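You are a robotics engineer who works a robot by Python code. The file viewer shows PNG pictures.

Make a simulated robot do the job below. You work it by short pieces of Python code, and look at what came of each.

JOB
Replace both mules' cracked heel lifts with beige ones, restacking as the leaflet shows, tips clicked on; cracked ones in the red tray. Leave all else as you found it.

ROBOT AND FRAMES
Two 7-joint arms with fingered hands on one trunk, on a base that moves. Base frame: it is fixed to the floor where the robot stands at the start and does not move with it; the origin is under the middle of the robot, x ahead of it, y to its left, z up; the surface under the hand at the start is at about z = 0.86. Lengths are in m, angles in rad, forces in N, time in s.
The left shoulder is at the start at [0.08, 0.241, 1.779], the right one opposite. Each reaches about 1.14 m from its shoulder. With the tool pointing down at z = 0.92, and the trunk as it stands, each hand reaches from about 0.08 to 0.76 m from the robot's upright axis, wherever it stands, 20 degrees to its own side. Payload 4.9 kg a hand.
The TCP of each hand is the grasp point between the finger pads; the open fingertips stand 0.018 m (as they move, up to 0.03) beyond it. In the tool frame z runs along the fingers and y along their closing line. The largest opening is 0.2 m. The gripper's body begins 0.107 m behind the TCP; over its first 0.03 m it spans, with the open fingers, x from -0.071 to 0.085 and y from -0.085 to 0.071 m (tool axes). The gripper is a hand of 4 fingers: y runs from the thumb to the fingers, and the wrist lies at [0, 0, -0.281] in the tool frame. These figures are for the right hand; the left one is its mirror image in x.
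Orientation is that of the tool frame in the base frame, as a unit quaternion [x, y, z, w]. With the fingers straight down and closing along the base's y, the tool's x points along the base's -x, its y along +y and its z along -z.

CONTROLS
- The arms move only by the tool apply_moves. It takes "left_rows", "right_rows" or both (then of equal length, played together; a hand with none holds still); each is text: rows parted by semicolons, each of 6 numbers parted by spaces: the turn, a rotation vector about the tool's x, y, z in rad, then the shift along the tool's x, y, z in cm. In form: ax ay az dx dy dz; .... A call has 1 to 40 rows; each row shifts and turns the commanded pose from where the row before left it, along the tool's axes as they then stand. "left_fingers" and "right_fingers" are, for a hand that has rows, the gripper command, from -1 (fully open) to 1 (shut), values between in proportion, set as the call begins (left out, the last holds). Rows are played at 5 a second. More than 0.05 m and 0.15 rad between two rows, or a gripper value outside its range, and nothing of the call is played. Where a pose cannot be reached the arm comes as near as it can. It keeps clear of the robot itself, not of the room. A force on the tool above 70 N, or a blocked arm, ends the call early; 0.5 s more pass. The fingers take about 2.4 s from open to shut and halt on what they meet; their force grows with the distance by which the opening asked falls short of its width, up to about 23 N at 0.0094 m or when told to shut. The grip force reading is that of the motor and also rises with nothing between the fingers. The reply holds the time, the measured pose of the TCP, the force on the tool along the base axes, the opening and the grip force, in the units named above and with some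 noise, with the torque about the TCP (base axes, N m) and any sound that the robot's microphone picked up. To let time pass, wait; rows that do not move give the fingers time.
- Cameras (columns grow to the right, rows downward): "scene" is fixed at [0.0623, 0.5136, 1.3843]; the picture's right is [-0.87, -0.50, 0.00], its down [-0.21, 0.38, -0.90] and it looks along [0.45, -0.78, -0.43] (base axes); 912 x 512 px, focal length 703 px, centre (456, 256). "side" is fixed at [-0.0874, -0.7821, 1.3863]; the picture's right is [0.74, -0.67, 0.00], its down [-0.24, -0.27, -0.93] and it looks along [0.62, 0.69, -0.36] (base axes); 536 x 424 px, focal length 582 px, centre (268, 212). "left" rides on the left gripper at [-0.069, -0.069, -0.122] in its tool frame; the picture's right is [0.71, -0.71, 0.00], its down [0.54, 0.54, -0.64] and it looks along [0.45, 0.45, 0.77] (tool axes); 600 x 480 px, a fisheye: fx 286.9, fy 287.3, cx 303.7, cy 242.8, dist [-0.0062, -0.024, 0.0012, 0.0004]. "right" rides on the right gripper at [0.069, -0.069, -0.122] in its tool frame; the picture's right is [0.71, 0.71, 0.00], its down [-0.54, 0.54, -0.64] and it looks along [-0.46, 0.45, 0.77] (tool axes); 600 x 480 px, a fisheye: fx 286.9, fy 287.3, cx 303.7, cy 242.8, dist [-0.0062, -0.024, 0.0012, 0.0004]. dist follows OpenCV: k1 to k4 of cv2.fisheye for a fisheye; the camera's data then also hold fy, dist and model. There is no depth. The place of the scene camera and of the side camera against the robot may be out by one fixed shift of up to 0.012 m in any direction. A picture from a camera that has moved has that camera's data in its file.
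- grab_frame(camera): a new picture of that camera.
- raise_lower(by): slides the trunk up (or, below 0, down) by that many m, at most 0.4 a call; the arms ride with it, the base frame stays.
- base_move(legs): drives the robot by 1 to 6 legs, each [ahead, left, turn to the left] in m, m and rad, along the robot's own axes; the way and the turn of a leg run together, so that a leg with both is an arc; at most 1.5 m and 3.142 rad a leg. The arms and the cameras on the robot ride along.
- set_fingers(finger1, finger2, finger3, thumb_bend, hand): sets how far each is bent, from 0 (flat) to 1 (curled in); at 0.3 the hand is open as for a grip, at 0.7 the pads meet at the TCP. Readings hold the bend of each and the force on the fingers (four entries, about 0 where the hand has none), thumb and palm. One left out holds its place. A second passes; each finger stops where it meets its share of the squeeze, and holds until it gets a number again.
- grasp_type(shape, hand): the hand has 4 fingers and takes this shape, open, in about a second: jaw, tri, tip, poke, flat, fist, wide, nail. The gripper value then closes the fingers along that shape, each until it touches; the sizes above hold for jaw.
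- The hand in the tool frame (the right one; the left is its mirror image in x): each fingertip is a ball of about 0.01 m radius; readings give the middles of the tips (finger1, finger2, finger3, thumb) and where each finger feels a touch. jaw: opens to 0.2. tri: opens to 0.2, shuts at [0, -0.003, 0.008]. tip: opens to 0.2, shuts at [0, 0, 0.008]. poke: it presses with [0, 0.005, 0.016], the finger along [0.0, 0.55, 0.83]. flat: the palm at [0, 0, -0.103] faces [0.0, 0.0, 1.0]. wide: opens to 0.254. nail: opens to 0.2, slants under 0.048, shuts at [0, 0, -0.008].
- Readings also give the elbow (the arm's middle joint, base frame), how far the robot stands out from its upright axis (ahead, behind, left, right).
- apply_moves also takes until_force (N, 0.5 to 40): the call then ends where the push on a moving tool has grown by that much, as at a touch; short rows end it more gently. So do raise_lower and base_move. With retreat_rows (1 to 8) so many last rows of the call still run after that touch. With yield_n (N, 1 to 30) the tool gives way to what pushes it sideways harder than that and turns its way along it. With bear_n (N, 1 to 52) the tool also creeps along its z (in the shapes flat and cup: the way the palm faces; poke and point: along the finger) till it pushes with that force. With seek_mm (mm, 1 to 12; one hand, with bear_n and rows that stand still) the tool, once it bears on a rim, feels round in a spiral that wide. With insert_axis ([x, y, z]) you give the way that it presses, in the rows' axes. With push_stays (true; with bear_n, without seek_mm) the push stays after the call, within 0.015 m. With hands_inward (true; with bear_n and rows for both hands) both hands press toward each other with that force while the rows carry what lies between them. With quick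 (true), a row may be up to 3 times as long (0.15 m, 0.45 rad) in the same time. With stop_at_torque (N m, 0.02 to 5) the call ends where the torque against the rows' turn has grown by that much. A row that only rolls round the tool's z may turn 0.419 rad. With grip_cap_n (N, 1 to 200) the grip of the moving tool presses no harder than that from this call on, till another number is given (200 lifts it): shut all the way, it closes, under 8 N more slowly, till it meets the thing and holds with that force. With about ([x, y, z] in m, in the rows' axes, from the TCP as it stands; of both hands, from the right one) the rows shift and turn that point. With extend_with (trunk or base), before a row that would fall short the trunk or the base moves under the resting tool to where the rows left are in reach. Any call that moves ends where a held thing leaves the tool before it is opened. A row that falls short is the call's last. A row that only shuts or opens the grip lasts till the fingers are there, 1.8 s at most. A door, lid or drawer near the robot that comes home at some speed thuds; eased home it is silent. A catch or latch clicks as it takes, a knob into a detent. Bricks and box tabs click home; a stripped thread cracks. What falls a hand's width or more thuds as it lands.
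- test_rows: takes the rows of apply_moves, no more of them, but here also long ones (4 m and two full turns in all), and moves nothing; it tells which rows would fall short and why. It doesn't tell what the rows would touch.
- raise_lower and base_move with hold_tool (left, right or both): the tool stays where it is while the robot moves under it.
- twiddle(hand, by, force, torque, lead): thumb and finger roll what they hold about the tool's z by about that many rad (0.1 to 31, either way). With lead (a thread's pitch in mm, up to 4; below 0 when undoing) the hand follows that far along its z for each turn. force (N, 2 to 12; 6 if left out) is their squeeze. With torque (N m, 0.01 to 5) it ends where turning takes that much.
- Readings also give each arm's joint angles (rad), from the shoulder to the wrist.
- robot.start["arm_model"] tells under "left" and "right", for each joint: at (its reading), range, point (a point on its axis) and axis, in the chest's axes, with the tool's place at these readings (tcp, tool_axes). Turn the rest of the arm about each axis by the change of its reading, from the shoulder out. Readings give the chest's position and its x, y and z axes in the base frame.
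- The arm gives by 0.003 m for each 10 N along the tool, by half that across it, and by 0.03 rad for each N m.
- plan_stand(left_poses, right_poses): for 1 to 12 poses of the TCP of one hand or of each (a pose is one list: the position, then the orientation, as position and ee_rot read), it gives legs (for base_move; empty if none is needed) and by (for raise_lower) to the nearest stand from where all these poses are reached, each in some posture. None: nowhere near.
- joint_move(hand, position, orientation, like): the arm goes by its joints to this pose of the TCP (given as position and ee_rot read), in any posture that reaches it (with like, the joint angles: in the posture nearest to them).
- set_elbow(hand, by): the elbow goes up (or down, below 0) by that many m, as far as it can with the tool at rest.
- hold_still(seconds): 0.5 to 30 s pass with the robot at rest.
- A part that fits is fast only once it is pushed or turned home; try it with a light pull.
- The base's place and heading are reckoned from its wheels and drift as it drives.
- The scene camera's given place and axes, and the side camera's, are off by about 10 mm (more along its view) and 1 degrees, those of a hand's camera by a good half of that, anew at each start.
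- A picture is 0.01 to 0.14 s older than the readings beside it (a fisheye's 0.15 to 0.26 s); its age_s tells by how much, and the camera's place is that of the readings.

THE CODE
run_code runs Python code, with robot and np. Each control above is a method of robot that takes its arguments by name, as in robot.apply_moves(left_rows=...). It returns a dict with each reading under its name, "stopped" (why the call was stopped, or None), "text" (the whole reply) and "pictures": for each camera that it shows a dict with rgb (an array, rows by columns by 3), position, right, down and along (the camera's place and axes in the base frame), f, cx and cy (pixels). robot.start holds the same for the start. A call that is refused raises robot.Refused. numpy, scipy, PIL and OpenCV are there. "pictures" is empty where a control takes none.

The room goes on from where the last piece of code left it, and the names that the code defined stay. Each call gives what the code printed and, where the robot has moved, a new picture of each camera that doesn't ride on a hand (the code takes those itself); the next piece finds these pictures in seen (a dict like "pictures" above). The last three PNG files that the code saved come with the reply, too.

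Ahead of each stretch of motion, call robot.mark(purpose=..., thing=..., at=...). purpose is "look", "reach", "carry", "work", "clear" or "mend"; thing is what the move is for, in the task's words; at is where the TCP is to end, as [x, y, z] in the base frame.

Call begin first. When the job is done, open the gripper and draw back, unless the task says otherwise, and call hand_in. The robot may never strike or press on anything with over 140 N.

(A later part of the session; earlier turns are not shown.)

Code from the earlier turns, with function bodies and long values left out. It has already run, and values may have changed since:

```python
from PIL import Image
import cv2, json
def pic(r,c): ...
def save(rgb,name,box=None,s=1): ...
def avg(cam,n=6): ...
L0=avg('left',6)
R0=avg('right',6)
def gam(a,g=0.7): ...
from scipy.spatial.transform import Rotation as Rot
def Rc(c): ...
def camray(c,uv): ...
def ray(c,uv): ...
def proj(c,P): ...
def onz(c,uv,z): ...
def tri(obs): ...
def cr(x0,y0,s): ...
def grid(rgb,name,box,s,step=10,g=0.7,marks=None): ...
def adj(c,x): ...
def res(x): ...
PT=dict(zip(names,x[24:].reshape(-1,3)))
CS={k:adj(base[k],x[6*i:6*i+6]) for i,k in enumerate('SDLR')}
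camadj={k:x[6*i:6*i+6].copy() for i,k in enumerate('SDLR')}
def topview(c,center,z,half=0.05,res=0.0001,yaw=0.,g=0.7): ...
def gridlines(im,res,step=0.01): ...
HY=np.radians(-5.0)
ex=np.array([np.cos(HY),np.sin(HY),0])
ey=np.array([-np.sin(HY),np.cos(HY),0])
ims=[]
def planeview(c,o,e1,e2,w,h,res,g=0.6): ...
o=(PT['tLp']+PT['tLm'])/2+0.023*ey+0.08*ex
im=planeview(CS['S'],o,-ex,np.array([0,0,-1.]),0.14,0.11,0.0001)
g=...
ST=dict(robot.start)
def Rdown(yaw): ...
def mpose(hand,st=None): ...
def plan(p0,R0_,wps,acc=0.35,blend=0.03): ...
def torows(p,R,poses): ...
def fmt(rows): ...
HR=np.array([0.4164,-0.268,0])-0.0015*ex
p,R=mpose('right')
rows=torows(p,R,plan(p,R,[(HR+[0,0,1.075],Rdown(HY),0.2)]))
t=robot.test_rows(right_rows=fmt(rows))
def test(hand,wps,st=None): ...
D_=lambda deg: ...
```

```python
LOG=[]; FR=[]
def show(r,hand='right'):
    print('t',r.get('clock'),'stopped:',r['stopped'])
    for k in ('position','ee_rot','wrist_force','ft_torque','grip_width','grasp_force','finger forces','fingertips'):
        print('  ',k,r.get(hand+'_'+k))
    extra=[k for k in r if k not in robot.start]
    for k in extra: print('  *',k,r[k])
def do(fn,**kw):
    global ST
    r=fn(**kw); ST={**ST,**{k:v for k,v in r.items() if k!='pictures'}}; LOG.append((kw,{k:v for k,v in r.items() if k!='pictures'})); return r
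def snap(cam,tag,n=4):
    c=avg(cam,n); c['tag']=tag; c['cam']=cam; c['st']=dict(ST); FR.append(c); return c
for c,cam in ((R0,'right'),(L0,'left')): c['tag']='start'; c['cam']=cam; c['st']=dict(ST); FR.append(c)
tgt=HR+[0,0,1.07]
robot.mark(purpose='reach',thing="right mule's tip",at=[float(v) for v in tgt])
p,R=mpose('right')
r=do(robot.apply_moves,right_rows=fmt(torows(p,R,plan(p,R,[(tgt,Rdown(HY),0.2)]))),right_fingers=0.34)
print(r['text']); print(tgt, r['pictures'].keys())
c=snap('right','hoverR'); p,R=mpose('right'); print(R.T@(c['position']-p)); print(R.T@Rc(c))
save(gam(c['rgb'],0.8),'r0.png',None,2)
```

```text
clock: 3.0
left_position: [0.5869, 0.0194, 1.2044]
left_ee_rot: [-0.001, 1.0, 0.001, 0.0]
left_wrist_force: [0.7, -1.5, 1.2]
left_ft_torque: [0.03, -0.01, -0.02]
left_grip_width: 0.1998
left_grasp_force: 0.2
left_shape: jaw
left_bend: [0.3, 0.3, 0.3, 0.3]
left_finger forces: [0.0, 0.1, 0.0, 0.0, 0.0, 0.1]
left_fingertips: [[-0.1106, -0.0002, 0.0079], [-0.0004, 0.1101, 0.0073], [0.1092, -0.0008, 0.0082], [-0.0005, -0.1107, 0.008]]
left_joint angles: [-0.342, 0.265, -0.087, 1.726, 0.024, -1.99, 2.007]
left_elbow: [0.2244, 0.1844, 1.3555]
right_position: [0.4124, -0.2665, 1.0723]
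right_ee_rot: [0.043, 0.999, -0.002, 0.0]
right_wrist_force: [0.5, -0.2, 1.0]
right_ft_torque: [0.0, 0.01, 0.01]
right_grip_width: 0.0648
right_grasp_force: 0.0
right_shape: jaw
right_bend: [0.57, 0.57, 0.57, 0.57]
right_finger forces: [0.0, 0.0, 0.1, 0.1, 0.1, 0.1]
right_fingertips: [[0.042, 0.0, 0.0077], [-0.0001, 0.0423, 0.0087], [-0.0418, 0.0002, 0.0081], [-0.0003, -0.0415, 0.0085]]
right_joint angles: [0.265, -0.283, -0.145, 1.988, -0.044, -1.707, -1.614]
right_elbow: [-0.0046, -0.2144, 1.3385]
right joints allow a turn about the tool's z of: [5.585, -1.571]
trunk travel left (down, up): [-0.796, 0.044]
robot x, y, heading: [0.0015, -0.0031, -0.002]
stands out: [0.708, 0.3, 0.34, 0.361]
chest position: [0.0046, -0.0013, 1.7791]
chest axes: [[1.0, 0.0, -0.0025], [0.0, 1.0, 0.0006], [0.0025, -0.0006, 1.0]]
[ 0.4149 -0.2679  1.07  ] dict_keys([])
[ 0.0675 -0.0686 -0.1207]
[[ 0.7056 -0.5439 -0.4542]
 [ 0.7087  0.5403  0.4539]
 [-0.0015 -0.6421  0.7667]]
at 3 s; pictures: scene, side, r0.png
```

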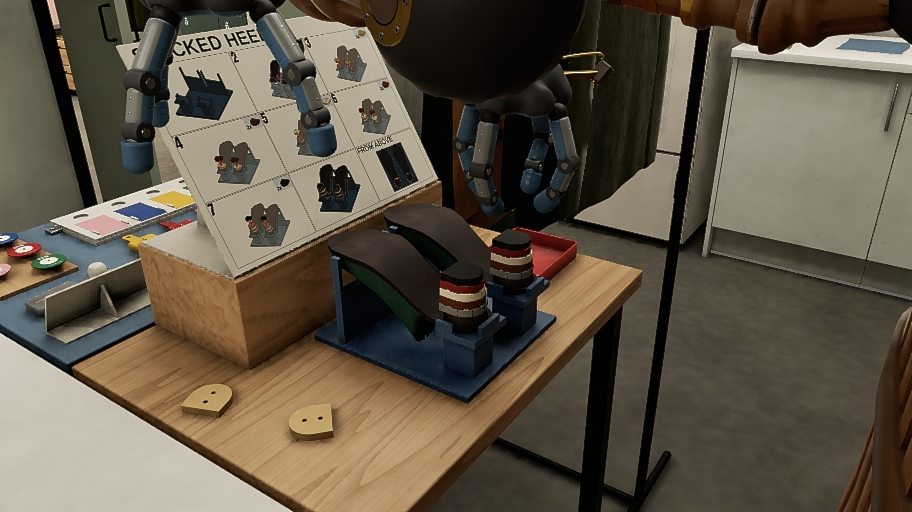

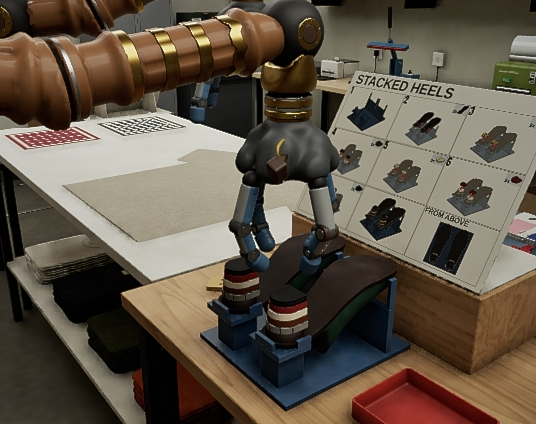

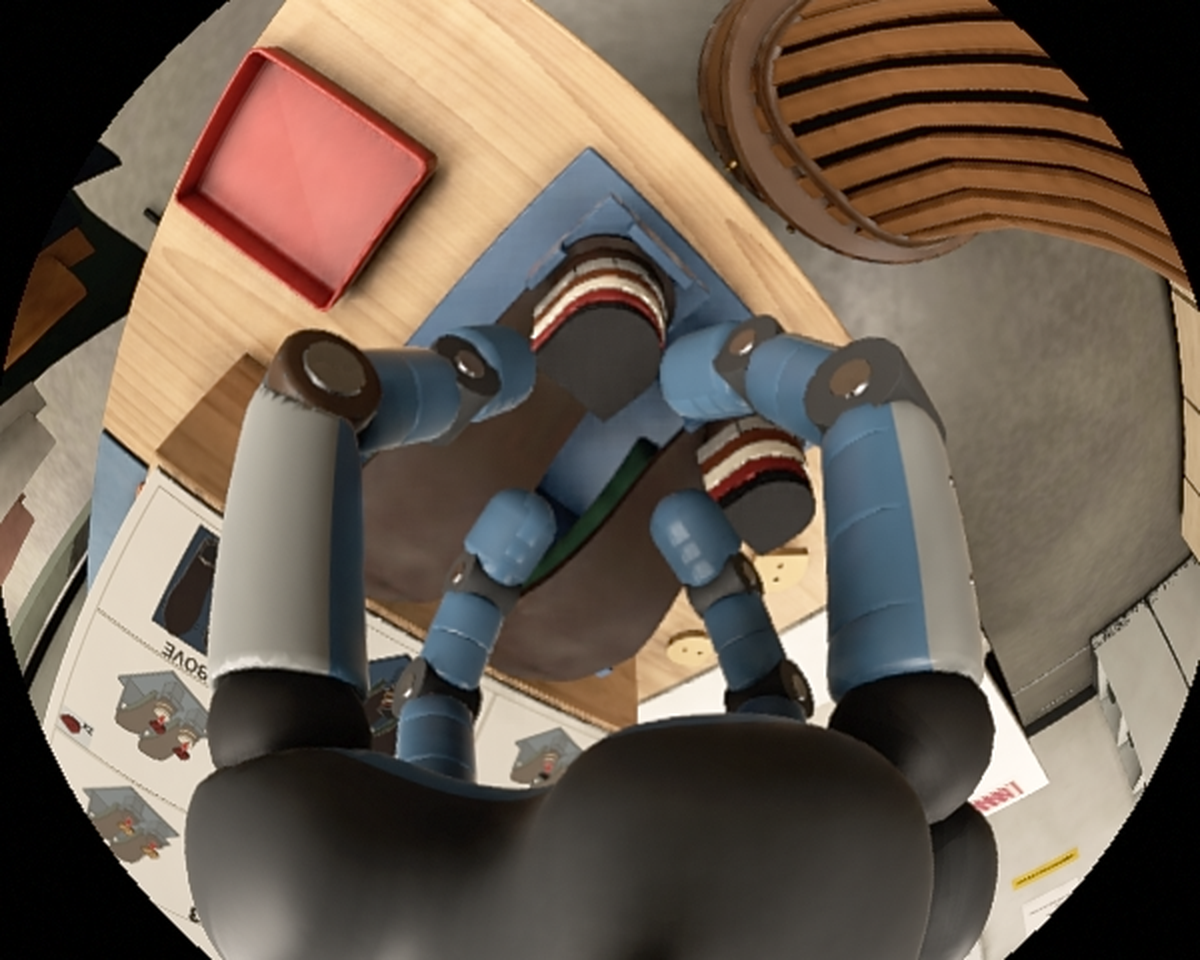

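```python
S1=snap('scene','hoverR',8); D1=snap('side','hoverR',8); R1=c
grid(D1['rgb'],'d0.png',(210,150,370,350),6,10)
grid(S1['rgb'],'s0.png',(440,90,600,300),6,10)
# rectified leaflet
o=PT['Ltl']; e1=PT['Lfr']-PT['Lfl']; w=np.linalg.norm(e1); e1/=w; e2=PT['Lfl']-PT['Ltl']; h=np.linalg.norm(e2); e2/=h
im=np.vstack([planeview(adj(D1,camadj['D']),o,e1,e2,w,h,0.0003,0.8)[100:],])
Image.fromarray(im).save('a.png')
g=robot.grab_frame(camera='right')['pictures']['right']; print(g['position'],c['position'])
```

```text
[ 0.3393 -0.3286  1.1933] [ 0.3393 -0.3286  1.1933]
at 3 s; pictures: d0.png, s0.png, a.png
```

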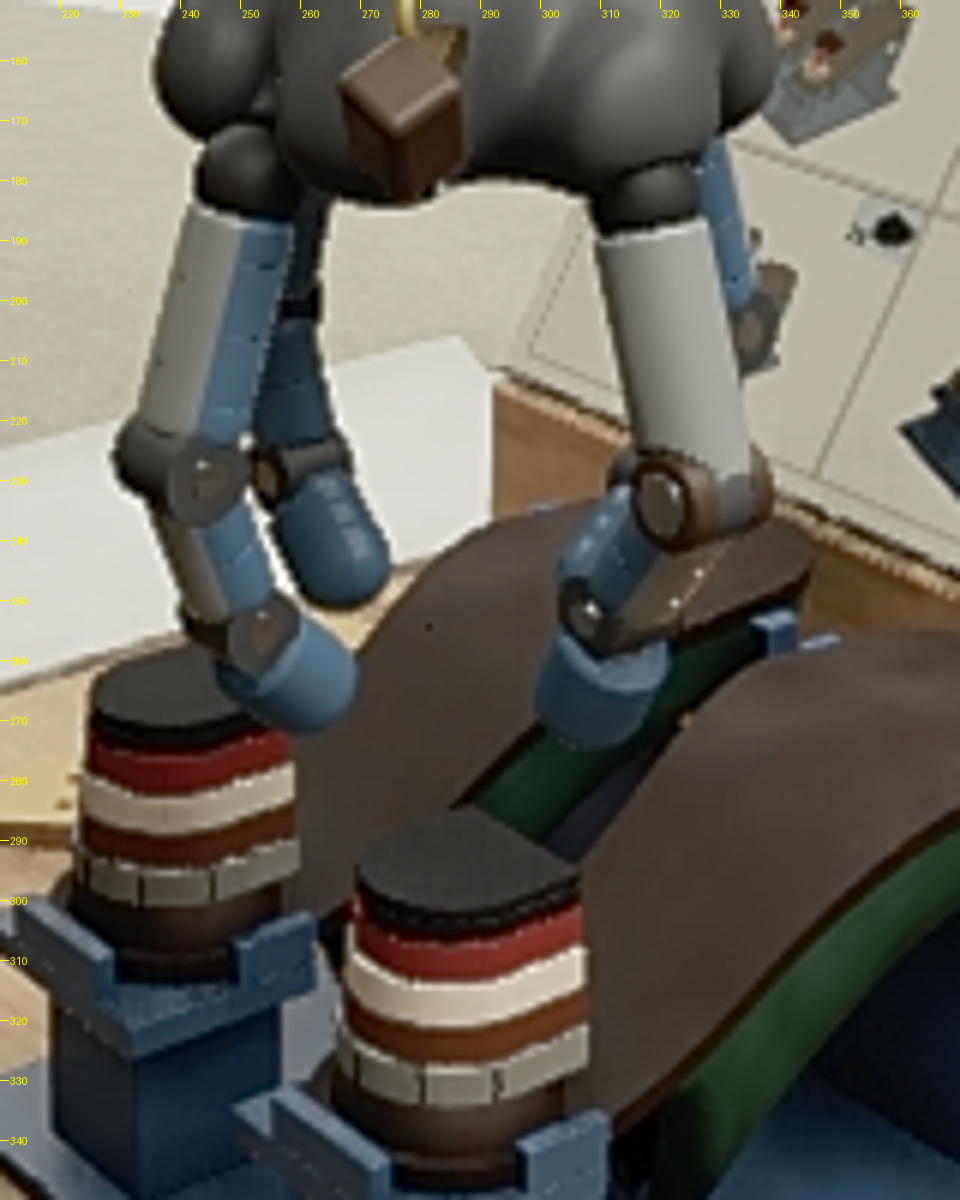

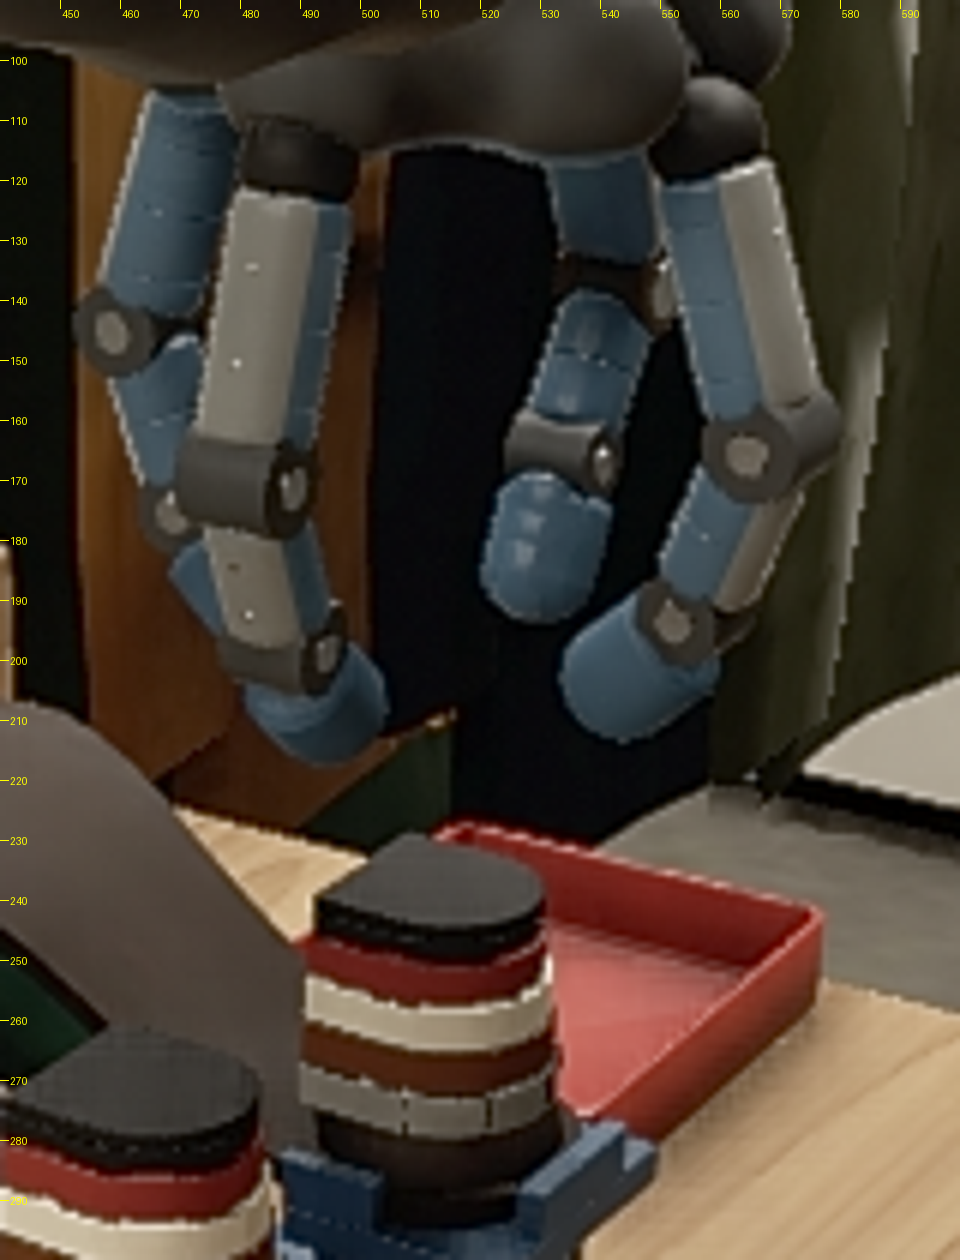

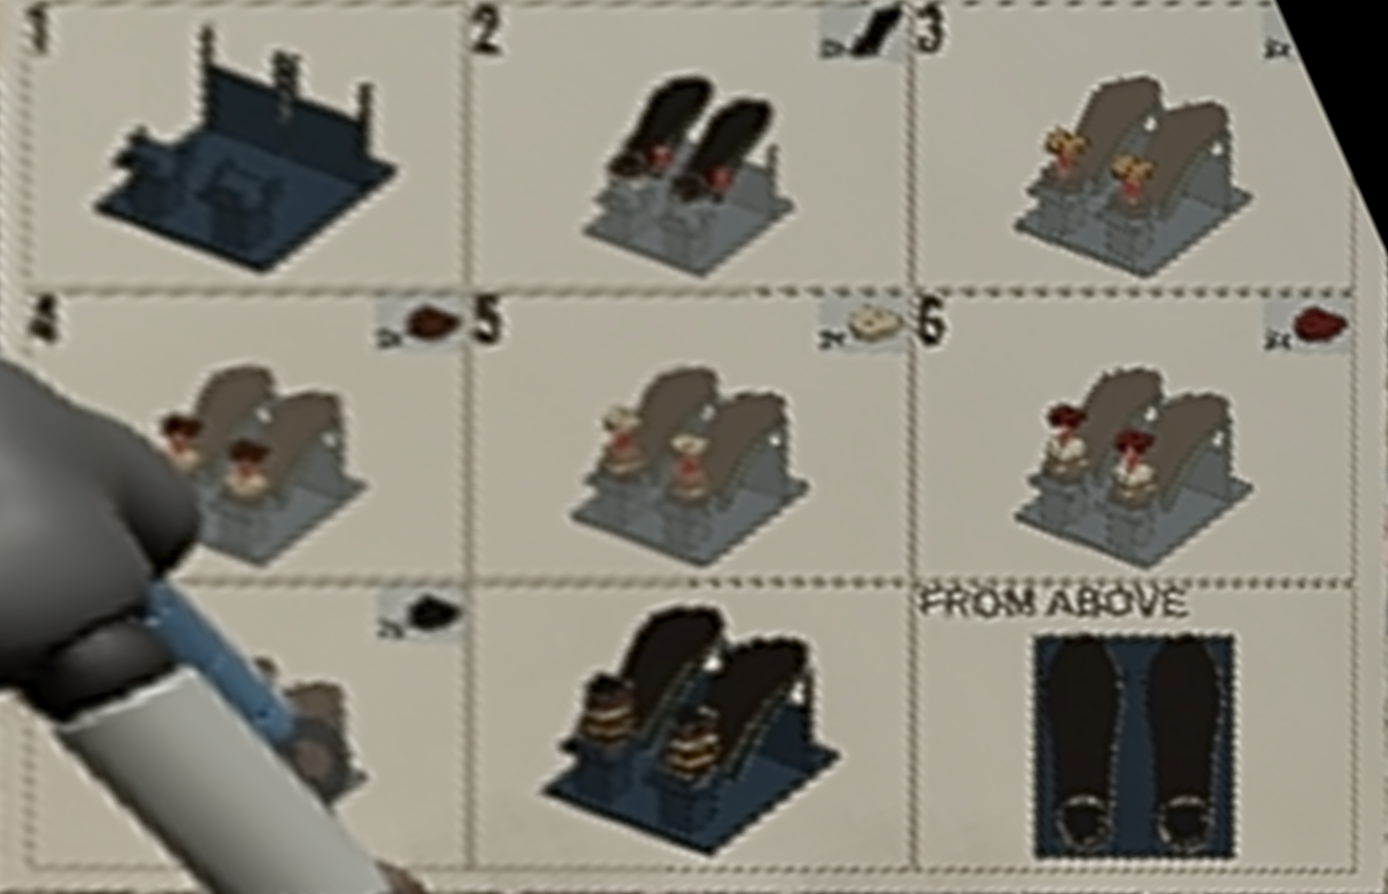

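```python
def radj(c,x):
    c=dict(c); M0=Rc(c); M=M0@Rot.from_rotvec(x[3:]).as_matrix()
    c['position']=np.array(c['position'])+M0@x[:3]; c['right'],c['down'],c['along']=M.T; return c
xr=np.r_[Rc(R0).T@camadj['R'][:3],camadj['R'][3:]]
c1=radj(R1,xr)
p,R=mpose('right'); tips=p+np.array(ST['right_fingertips'])@R.T
mk=proj(c1,np.array(list(PT.values())+list(tips)))
grid(R1['rgb'],'r0.png',(220,60,420,300),6,10,marks=mk)
grid(R1['rgb'],'r1.png',(50,10,230,250),6,10,marks=mk)
grid(R1['rgb'],'r2.png',(280,240,430,380),8,10,marks=mk)
print(proj(adj(S1,camadj['S']),tips),proj(adj(D1,camadj['D']),tips),proj(c1,tips))
```

```text
[[546.5478 199.8067]
 [499.5291 204.3533]
 [488.8823 187.0501]
 [532.6811 183.9891]] [[257.9332 260.1722]
 [264.5973 242.8173]
 [307.0494 244.8813]
 [303.5107 263.2924]] [[359.2119 182.1381]
 [348.6996 262.1505]
 [259.0827 262.3153]
 [248.8037 182.2064]]
at 3 s; pictures: r0.png, r1.png, r2.png
```

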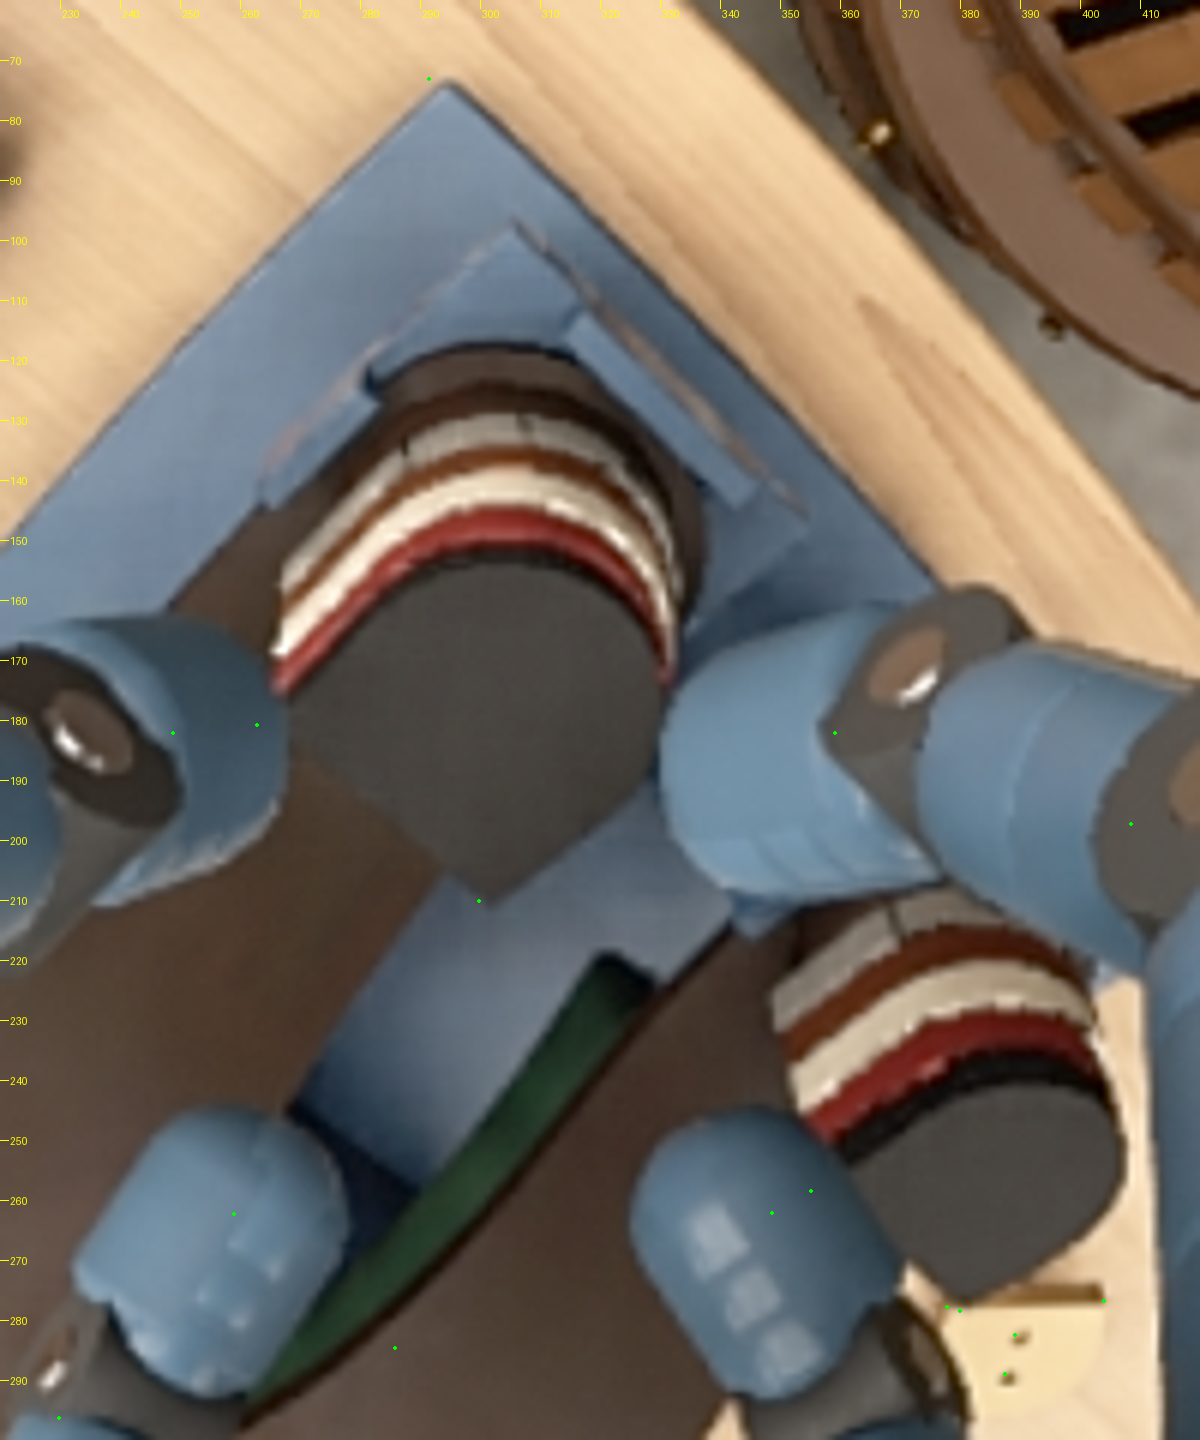

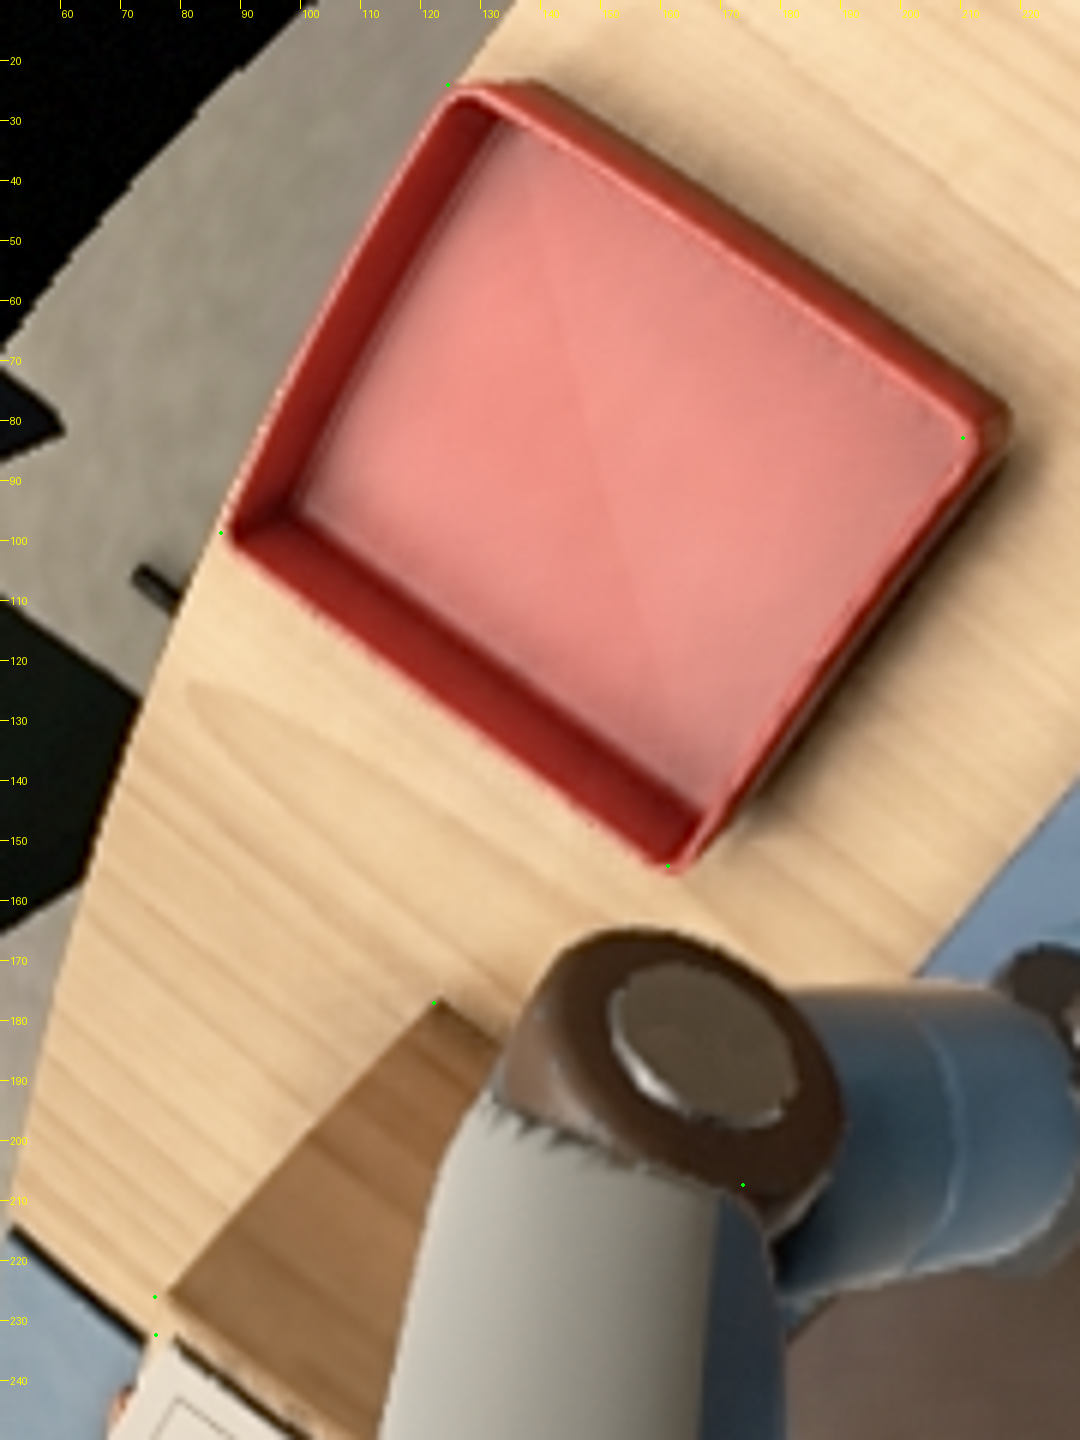

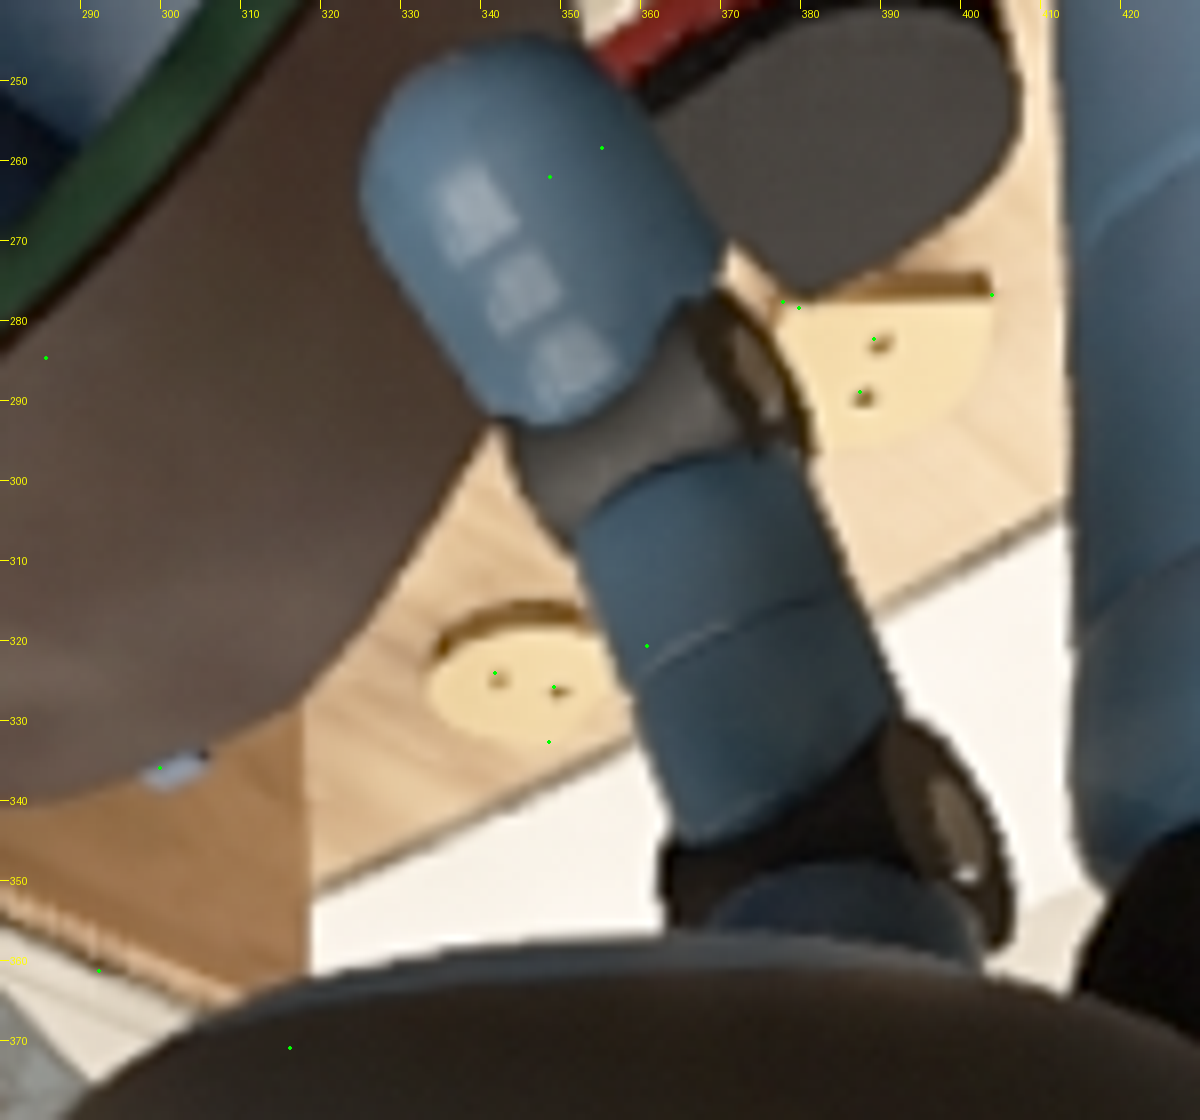

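```python
grid(R1['rgb'],'r0.png',(130,150,470,380),4,10,g=0.7)
grid(R0['rgb'],'r1.png',(70,70,530,400),3,10,g=0.7)
grid(L0['rgb'],'l1.png',(40,50,590,410),2.6,10,g=0.7)
```

```text
at 3 s; pictures: r0.png, r1.png, l1.png
```

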